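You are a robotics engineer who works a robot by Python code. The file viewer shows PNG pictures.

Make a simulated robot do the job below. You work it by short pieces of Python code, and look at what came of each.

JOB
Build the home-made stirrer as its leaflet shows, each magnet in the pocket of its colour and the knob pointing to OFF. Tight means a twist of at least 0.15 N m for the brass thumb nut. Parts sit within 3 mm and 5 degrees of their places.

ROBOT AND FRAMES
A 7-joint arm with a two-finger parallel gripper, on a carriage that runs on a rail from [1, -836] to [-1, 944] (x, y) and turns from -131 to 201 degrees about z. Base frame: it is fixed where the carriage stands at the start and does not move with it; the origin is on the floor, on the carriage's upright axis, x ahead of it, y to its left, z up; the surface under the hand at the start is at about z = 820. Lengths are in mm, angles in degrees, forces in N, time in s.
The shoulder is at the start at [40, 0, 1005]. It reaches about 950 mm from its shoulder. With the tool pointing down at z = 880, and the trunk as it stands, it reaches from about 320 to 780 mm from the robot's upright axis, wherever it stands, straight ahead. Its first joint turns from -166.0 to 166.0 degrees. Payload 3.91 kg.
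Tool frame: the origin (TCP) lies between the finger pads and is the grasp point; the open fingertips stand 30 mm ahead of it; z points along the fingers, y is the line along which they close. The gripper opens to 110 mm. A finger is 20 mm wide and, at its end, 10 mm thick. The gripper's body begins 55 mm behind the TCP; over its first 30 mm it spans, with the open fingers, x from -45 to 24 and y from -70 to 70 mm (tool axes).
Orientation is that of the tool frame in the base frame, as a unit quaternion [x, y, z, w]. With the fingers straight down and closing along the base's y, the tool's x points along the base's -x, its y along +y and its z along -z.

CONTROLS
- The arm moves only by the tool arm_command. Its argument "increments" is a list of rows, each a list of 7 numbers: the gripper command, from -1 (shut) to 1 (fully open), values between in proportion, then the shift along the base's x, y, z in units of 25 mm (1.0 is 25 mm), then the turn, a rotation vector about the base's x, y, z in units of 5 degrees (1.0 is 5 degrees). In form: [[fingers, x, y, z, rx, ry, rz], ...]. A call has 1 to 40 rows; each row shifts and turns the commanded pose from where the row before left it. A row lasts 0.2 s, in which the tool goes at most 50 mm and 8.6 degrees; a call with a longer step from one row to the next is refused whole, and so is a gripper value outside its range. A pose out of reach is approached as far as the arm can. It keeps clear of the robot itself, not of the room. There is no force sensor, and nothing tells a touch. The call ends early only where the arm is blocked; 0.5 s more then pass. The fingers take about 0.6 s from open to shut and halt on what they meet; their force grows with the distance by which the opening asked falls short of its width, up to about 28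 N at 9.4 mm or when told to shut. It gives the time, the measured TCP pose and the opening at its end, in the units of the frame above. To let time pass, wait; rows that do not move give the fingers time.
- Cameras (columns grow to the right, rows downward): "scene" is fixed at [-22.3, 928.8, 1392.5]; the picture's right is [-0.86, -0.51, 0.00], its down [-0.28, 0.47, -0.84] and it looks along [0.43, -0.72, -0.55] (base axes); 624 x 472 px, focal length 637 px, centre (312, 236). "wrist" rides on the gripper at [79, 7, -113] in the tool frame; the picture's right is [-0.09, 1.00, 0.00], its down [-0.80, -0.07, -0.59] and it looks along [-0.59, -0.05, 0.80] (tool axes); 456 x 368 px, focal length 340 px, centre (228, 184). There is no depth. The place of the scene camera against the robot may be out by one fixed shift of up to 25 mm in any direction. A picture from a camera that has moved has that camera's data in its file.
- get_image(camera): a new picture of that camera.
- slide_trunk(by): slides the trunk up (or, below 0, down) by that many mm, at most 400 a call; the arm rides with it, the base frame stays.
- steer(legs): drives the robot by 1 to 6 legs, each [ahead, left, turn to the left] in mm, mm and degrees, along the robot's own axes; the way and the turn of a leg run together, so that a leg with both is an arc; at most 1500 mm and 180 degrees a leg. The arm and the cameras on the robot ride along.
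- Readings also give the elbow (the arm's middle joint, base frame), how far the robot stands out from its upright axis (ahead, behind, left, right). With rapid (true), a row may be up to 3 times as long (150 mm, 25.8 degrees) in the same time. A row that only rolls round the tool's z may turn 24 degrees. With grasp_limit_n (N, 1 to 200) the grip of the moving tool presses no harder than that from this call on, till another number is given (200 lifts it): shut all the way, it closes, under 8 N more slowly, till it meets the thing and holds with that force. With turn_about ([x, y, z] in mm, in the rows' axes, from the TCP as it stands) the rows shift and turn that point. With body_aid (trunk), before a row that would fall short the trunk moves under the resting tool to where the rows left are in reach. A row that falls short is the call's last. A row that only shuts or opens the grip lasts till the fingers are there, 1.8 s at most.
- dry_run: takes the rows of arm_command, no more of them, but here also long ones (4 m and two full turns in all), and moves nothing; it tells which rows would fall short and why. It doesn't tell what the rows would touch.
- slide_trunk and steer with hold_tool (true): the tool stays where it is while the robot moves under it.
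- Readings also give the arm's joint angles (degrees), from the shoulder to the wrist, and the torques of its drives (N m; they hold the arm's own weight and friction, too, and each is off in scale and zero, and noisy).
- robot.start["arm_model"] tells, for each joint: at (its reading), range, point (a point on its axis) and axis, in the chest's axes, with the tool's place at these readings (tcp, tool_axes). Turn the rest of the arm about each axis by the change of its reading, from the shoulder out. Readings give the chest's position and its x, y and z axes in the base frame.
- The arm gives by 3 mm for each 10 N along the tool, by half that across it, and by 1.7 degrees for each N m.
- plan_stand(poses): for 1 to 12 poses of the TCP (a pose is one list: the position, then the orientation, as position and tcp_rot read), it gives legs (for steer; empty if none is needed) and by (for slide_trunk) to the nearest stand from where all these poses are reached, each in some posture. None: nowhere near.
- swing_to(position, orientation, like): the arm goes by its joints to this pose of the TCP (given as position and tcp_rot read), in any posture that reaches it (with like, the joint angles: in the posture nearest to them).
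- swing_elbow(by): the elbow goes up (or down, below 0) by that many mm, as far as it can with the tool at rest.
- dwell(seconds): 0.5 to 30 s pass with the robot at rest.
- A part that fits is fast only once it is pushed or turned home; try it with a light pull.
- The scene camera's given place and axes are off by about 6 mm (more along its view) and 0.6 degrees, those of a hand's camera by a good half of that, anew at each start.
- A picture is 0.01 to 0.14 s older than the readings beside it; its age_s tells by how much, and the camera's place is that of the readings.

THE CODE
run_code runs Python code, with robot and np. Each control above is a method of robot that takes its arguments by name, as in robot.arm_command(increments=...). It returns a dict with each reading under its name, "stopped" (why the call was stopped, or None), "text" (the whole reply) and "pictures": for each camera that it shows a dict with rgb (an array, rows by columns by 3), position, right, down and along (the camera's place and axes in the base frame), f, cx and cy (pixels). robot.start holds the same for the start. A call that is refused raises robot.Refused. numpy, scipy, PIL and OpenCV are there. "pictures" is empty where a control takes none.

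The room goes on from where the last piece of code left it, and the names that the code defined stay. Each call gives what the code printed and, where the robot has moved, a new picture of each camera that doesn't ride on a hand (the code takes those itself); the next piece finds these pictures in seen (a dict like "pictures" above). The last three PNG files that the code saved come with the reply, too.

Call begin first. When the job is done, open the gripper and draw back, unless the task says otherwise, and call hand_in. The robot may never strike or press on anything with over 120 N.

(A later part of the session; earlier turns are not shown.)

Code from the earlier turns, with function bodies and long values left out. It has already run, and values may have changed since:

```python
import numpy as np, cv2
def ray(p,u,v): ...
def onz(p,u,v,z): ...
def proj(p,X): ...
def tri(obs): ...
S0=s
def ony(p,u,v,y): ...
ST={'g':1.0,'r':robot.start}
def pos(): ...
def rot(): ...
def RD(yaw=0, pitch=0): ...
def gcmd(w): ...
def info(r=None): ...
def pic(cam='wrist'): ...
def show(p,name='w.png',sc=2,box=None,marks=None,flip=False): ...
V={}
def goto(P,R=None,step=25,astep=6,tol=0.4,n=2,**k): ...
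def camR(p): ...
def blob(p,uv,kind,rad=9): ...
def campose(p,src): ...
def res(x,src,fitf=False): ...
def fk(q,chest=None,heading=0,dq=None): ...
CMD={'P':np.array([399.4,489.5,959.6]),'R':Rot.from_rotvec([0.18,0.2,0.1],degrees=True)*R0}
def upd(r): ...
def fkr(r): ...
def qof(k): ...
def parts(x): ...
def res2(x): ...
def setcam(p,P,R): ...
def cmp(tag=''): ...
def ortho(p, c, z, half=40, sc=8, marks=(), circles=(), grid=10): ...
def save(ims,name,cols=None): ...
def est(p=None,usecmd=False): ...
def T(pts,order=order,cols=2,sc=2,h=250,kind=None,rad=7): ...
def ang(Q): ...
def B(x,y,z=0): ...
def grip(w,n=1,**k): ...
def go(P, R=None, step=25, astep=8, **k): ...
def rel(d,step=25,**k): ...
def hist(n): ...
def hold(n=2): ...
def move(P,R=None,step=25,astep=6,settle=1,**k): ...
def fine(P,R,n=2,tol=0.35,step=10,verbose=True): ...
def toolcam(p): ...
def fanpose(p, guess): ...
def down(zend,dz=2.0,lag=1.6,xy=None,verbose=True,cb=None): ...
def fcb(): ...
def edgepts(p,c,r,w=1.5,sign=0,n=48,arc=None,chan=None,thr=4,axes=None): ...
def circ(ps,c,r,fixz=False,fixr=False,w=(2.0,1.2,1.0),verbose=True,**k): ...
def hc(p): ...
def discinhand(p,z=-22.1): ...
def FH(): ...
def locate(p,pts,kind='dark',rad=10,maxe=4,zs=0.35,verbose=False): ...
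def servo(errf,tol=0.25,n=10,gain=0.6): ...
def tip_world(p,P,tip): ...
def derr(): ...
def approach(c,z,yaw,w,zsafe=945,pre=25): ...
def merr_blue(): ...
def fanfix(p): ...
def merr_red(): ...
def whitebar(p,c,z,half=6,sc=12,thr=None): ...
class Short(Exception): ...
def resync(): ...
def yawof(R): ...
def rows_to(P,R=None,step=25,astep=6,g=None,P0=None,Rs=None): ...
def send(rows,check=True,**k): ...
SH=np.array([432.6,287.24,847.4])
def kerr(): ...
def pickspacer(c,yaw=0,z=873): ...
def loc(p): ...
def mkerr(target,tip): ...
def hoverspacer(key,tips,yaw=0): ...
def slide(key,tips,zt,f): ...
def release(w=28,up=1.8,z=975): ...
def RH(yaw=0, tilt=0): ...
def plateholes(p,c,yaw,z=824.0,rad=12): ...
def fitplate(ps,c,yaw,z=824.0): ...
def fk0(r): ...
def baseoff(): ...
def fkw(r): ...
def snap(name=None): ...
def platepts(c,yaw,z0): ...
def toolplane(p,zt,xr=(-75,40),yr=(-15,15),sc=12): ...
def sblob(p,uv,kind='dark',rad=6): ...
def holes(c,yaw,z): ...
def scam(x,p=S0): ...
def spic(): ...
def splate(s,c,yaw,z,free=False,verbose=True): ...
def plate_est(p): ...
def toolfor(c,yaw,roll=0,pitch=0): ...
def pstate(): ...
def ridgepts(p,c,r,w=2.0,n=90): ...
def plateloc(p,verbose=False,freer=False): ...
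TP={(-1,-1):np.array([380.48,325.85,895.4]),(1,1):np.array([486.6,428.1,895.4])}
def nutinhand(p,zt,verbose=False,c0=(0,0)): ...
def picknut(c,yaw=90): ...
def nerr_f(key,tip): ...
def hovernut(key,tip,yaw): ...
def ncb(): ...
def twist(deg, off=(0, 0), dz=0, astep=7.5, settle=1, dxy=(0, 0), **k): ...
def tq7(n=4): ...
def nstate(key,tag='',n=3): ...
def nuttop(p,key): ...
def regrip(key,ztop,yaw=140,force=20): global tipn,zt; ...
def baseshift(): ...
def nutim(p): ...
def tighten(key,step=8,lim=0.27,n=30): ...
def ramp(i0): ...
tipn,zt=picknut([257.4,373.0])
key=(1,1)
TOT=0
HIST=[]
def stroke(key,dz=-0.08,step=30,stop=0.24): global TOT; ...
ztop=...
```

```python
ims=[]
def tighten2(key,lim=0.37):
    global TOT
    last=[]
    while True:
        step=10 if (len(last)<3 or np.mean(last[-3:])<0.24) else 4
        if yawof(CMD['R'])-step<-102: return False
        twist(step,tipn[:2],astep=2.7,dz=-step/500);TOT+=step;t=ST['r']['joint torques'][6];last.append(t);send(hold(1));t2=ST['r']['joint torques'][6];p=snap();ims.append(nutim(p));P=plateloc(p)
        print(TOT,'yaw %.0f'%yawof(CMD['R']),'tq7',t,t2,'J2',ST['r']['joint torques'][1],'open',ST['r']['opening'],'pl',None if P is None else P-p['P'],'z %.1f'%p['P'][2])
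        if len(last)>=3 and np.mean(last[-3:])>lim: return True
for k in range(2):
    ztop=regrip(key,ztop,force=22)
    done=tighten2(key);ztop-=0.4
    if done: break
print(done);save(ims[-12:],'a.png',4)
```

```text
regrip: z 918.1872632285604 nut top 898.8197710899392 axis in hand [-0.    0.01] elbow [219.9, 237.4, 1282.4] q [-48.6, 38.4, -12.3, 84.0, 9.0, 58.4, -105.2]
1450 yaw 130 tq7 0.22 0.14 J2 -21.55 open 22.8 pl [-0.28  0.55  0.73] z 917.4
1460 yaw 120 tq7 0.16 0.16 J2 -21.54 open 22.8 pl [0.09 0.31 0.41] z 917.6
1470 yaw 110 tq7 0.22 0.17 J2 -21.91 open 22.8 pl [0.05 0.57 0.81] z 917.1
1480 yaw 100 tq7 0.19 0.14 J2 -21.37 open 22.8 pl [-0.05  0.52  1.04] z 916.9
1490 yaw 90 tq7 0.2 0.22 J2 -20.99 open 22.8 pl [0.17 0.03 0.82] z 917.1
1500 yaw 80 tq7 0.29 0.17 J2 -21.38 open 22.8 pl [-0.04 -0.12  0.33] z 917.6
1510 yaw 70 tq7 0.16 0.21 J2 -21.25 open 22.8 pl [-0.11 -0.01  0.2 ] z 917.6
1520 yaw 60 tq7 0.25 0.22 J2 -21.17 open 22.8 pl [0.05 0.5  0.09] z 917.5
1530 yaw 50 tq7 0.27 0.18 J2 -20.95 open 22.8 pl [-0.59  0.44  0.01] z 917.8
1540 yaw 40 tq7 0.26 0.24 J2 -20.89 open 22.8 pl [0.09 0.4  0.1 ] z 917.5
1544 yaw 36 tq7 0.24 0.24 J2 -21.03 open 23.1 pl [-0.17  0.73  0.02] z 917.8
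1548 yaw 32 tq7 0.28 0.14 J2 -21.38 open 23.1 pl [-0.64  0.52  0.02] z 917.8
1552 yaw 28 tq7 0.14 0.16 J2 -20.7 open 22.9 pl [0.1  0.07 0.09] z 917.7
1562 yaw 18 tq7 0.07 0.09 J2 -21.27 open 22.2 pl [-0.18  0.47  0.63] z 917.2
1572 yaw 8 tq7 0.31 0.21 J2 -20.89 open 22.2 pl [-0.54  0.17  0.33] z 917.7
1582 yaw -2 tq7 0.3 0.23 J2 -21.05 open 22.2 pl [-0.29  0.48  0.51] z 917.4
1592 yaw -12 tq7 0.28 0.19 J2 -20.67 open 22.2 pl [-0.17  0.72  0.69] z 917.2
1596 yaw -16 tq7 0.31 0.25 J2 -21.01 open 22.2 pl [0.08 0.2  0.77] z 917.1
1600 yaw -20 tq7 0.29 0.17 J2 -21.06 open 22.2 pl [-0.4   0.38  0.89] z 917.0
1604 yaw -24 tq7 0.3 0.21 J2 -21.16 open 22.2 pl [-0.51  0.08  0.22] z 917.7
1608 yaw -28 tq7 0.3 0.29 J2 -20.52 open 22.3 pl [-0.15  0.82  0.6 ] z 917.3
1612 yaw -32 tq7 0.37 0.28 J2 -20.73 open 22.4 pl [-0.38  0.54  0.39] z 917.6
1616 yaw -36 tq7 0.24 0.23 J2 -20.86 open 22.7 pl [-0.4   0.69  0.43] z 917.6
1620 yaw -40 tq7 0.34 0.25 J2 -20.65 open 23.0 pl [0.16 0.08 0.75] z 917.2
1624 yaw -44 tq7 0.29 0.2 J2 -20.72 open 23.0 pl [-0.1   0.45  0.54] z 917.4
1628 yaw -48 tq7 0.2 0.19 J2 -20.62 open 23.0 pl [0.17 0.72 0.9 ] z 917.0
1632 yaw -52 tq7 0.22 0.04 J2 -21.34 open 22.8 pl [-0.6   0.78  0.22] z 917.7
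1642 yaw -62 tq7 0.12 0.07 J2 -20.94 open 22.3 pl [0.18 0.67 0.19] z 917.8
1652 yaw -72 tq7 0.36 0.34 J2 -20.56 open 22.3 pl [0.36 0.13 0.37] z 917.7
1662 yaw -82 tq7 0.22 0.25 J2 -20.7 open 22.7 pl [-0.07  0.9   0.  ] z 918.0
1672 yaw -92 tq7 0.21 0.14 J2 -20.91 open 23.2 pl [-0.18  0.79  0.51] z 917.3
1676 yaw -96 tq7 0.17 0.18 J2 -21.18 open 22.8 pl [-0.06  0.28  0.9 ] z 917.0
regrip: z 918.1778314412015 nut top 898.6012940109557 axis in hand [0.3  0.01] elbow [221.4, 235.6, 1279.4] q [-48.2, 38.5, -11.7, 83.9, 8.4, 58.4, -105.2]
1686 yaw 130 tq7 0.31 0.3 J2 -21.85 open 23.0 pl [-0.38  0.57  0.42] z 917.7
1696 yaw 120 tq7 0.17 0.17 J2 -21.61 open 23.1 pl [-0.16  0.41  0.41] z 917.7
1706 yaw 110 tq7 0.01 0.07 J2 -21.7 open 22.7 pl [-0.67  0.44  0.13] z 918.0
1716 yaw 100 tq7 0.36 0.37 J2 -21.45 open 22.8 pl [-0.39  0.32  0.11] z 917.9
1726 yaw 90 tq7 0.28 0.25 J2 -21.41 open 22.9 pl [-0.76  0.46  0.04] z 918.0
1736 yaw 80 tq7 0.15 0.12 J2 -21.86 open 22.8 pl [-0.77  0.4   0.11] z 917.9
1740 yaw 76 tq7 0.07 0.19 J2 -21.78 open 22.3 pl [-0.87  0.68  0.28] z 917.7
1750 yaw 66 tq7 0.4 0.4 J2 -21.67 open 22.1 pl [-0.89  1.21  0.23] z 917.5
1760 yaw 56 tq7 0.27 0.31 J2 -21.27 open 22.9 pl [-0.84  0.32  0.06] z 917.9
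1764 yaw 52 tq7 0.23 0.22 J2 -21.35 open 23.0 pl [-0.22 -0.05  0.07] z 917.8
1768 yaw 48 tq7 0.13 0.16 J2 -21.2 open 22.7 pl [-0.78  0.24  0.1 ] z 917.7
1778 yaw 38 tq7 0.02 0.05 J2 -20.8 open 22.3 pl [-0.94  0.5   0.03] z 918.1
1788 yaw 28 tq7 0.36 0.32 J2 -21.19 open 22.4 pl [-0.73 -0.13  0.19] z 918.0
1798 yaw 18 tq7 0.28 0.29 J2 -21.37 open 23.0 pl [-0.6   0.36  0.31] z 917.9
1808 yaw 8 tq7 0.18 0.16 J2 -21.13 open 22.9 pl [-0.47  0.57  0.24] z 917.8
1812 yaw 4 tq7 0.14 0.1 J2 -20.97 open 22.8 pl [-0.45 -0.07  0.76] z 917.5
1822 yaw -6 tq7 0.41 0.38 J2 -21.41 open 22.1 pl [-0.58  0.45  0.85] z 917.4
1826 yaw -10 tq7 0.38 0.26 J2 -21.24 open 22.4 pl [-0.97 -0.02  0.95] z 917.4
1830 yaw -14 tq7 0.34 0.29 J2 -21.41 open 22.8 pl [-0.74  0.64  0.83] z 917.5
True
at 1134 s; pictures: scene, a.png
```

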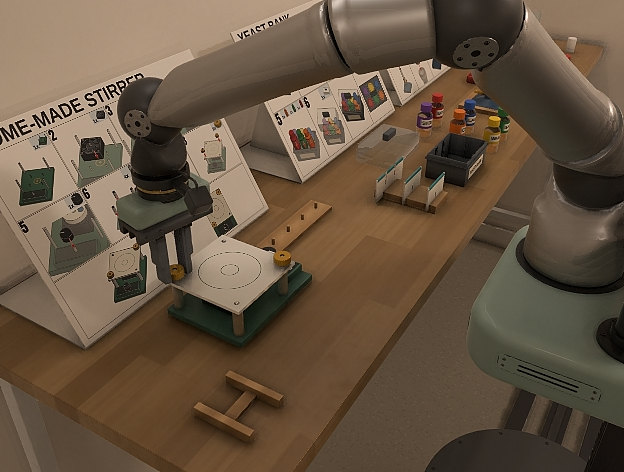

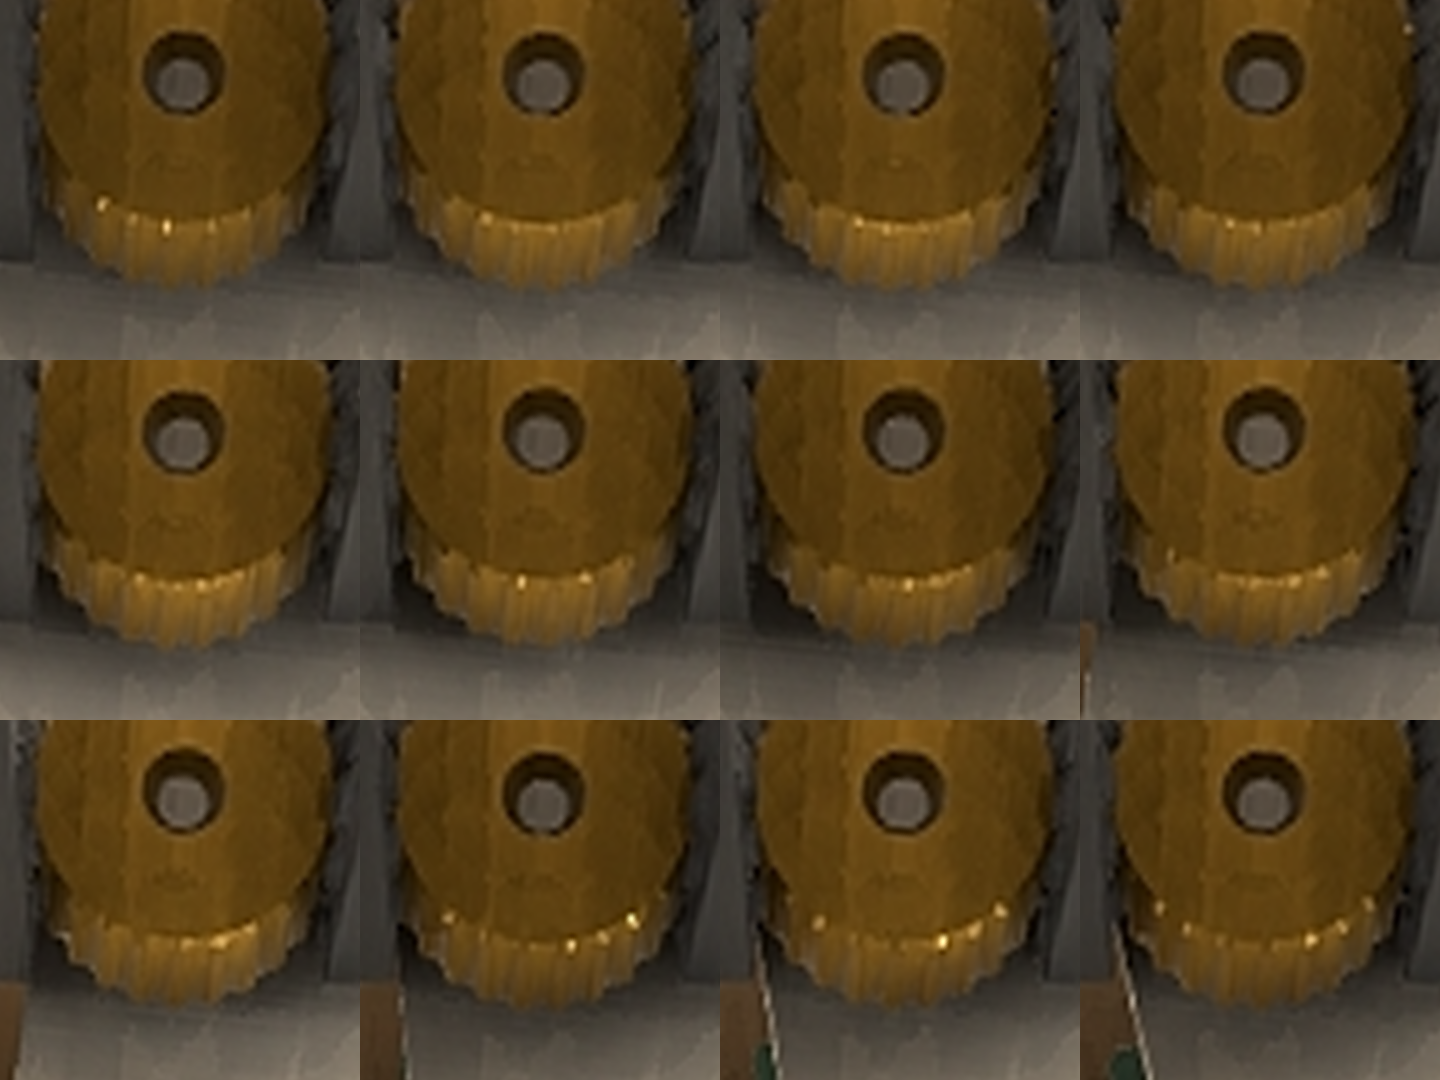

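```python
grip(34);send(hold(1));resync();rel([0,0,20],step=6);rel([0,0,25])
key=(-1,-1);TP[key]=np.array([380.3,326.6,895.4])
go([380.6,325.8,962],RD(130));go([380.6,325.8,930],RD(130),step=10);fine([380.6,325.8,926],RD(130))
p=snap();print(plateloc(p,True),nuttop(p,key))
ztop=regrip(key,898.4,yaw=130,force=22)
ims=[nutim(snap())]
for i in range(11):
    twist(4,tipn[:2],astep=2.7);t=ST['r']['joint torques'][6];send(hold(1));ims.append(nutim(snap()));print('yaw %.0f'%yawof(CMD['R']),t,ST['r']['joint torques'][6],ST['r']['opening'])
save(ims,'a.png',4)
```

```text
at [380.39 325.77 925.75] err [-0.21 -0.03 -0.25] [-0.17 -0.45 -0.28] open 33.7
shift [-0.71  0.68  0.68  0.    0.  ] [62, 40] mad 0.02
[379.65 326.44 926.61] 897.7518203421698
regrip: z 917.7427411176799 nut top 897.844352294569 axis in hand [ 0.26 -0.03] elbow [142.3, 172.9, 1347.7] q [-56.4, 20.2, -19.8, 115.8, 8.9, 45.2, -98.2]
yaw 126 0.18 0.14 23.1
yaw 122 0.09 0.09 22.1
yaw 118 0.15 0.17 22.2
yaw 114 0.25 0.2 22.2
yaw 110 0.3 0.23 22.3
yaw 106 0.34 0.25 22.3
yaw 102 0.29 0.29 22.9
yaw 98 0.28 0.21 23.0
yaw 94 0.18 0.18 23.0
yaw 90 0.16 0.19 23.0
yaw 86 0.19 0.08 22.9
at 1161 s; pictures: scene, a.png
```

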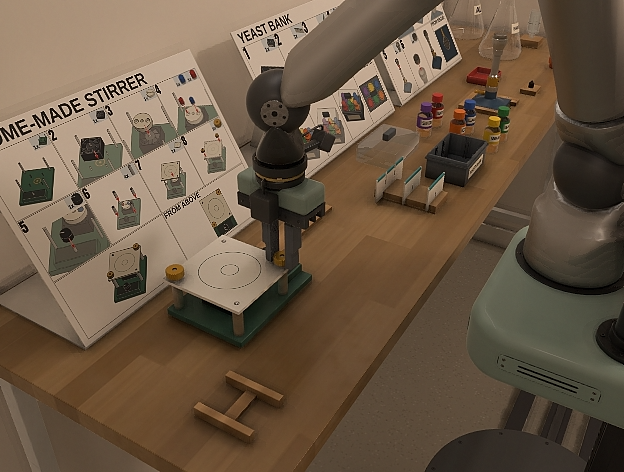

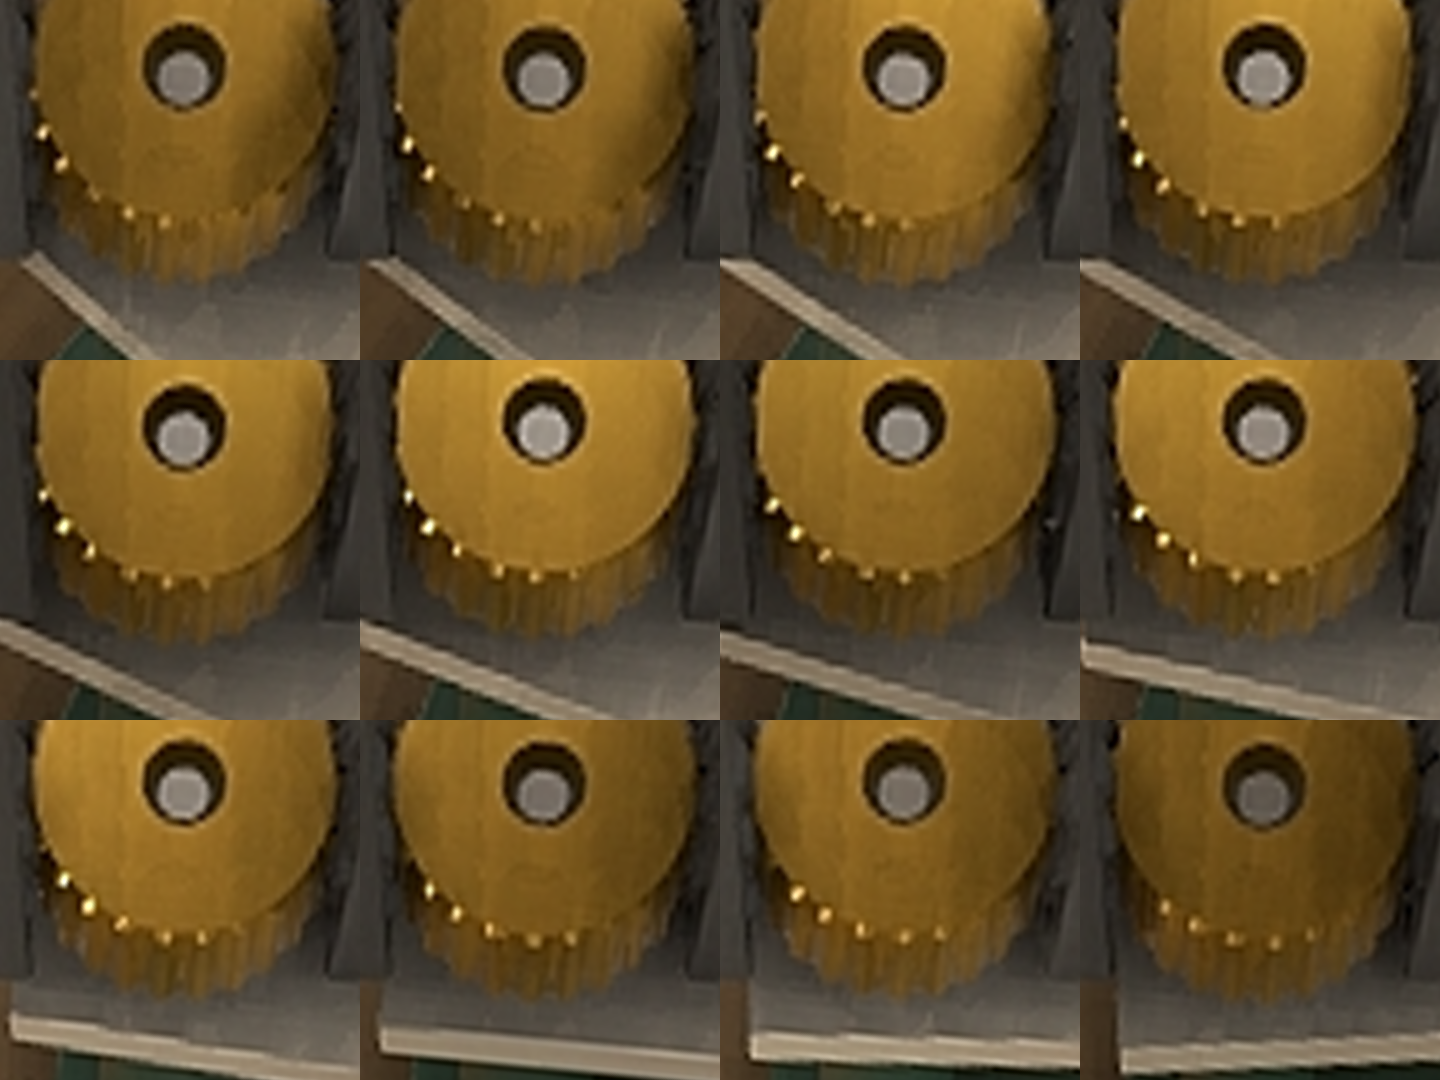

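```python
grip(36);send(hold(1));resync();rel([0,0,20],step=6);rel([0,0,40]);grip(110,grasp_limit_n=200)
for nm,(x_,y_,z_,yaw,pit) in dict(z0=(433,330,1000,90,0),z1=(410,360,1000,0,0)).items():
    r=move([x_,y_,z_],RD(yaw,pit),astep=8);snap(nm)
for k in ['z0','z1']:
    print(k,whitebar(V[k],[SH[0]-6,SH[1]],864.3,8));plateloc(V[k],True)
ps=[V['z0'],V['z1']]
circ(ps,[380.5,325.8,898.3],11.76,w=(1.5,1,1));circ(ps,[486.6,428,898.3],11.76,w=(1.5,1,1));circ(ps,[433.9,376.5,884.6],11.9,sign=-1,w=(1.2,.8))
move([360,377,1010],RD(0,25),astep=6);move([335,377,935],RD(0,45),astep=6,step=12);cmp();p=snap('z2');show(p,'b.png',sc=3,flip=True,box=(0,0,456,250))
save([cv2.resize(V[k]['rgb'][:250],None,fx=2,fy=2,interpolation=cv2.INTER_CUBIC) for k in ['z0','z1']],'a.png',2)
```

```text
z0 (array([426.07, 287.  , 864.3 ]), np.float64(178.9264443233224), array([ 2.82, 10.89]))
shift [-0.64  0.57  0.55  0.    0.  ] [90, 40] mad 0.07
z1 (array([425.73, 287.23, 864.3 ]), np.float64(179.0526684526652), array([ 2.66, 10.59]))
shift [-0.41  0.38  0.57  0.    0.  ] [90, 40] mad 0.05
circle [380.99 326.04 897.26  11.89] n [48, 48] mad 0.25
circle [486.81 428.22 897.02  12.14] n [48, 48] mad 0.20
circle [434.53 376.55 883.56  11.7 ] n [48, 48] mad 0.08
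 t 1173.3 cmd [335. 377. 935.] est-cmd [ 0.02 -0.43 -1.22] rot [ 0.26  0.01 -0.24] open 109.9 q [-102.0, 19.8, -40.9, 131.4, -67.4, 29.8, 125.2]
at 1173 s; pictures: scene, b.png, a.png
```

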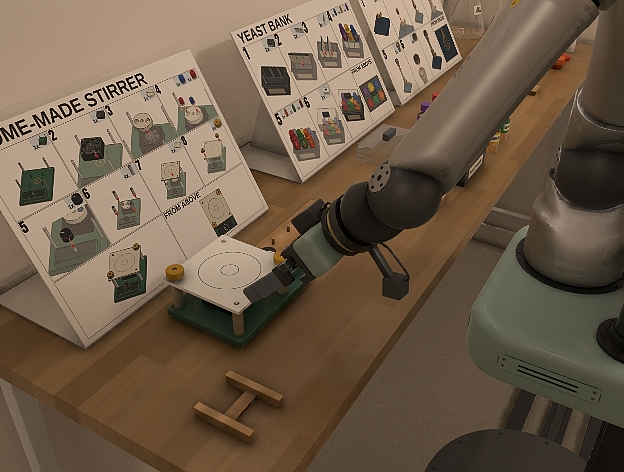

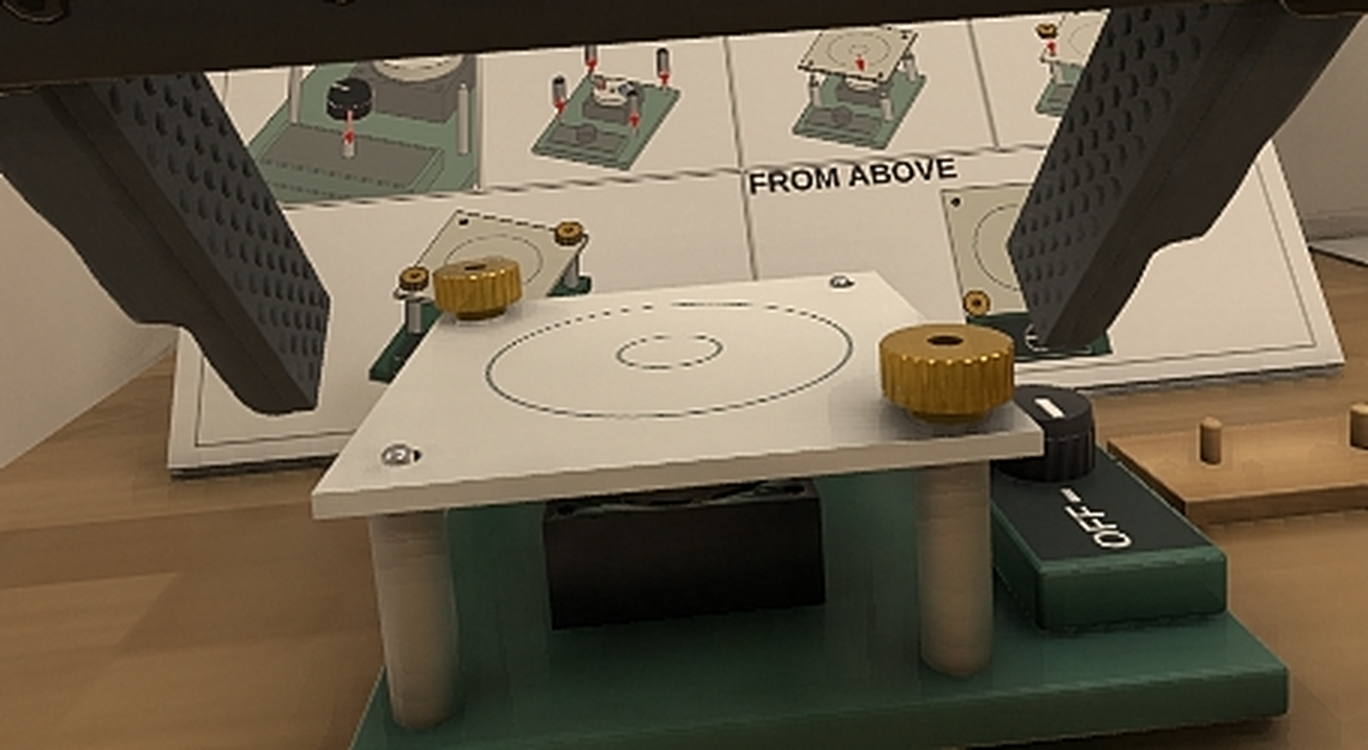

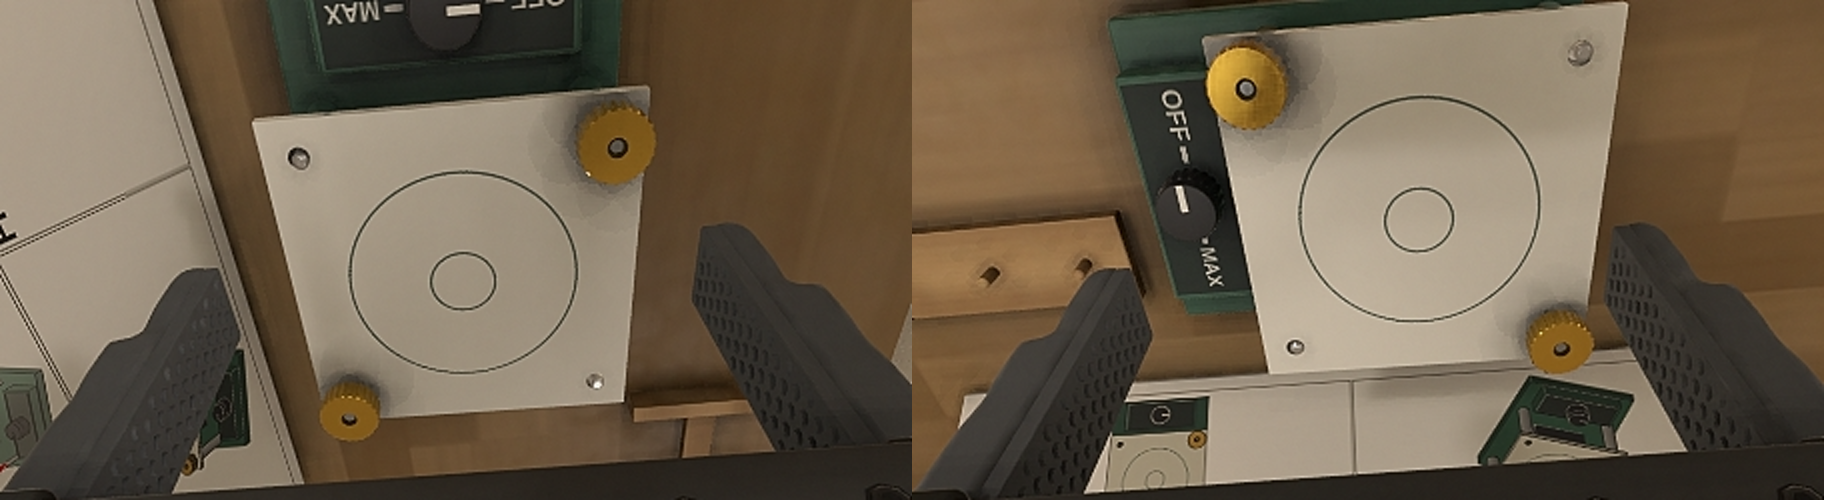

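```python
move([335,377,1020],RD(0,30),step=15);move([370,325,1170],RD(0));cmp()
s=pic('scene');d=np.abs(cv2.GaussianBlur(s['rgb'],(3,3),0).astype(int)-cv2.GaussianBlur(S0['rgb'],(3,3),0)).max(2)
save([cv2.resize(s['rgb'],None,fx=1.5,fy=1.5,interpolation=cv2.INTER_CUBIC),cv2.resize(np.dstack([np.clip(d*4,0,255).astype(np.uint8)]*3),None,fx=1.5,fy=1.5)],'a.png')
```

```text
t 1176.9 cmd [ 370.  325. 1170.] est-cmd [-0.15 -0.07 -0.46] rot [-0.15 -0.05 -0.08] open 109.9 q [-73.3, 6.3, -36.4, 91.5, 3.6, 83.5, 37.2]
at 1177 s; pictures: scene, a.png
```

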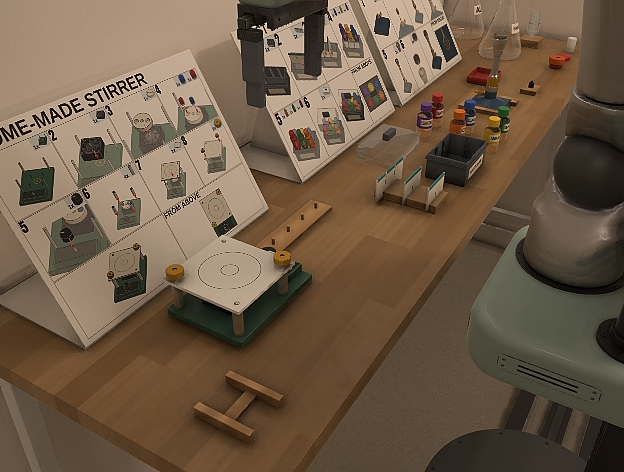

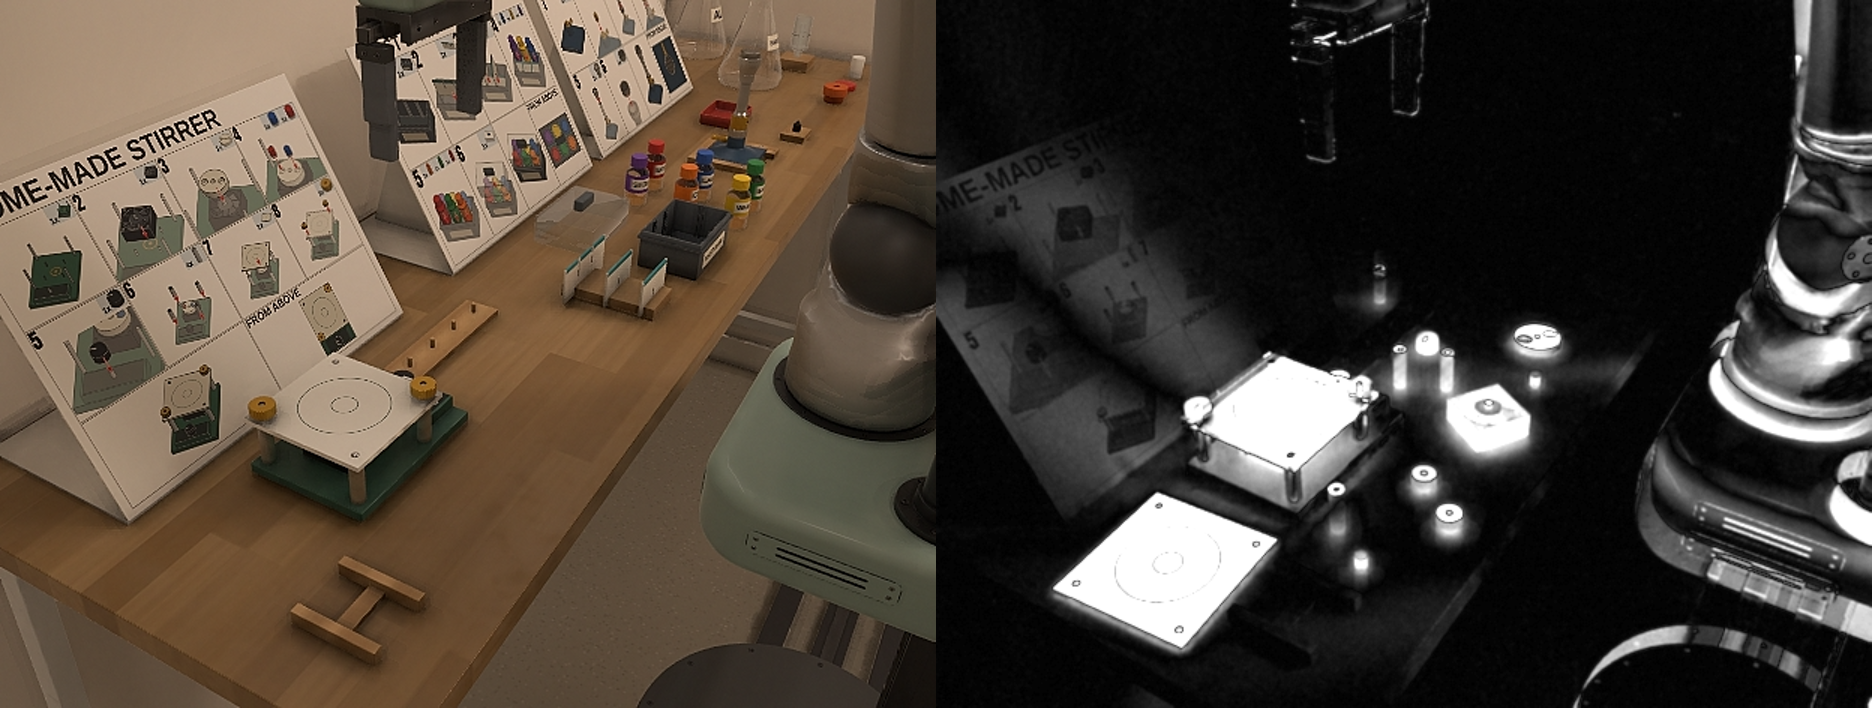

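Request:
hand_in()

```text
Handed in.
```

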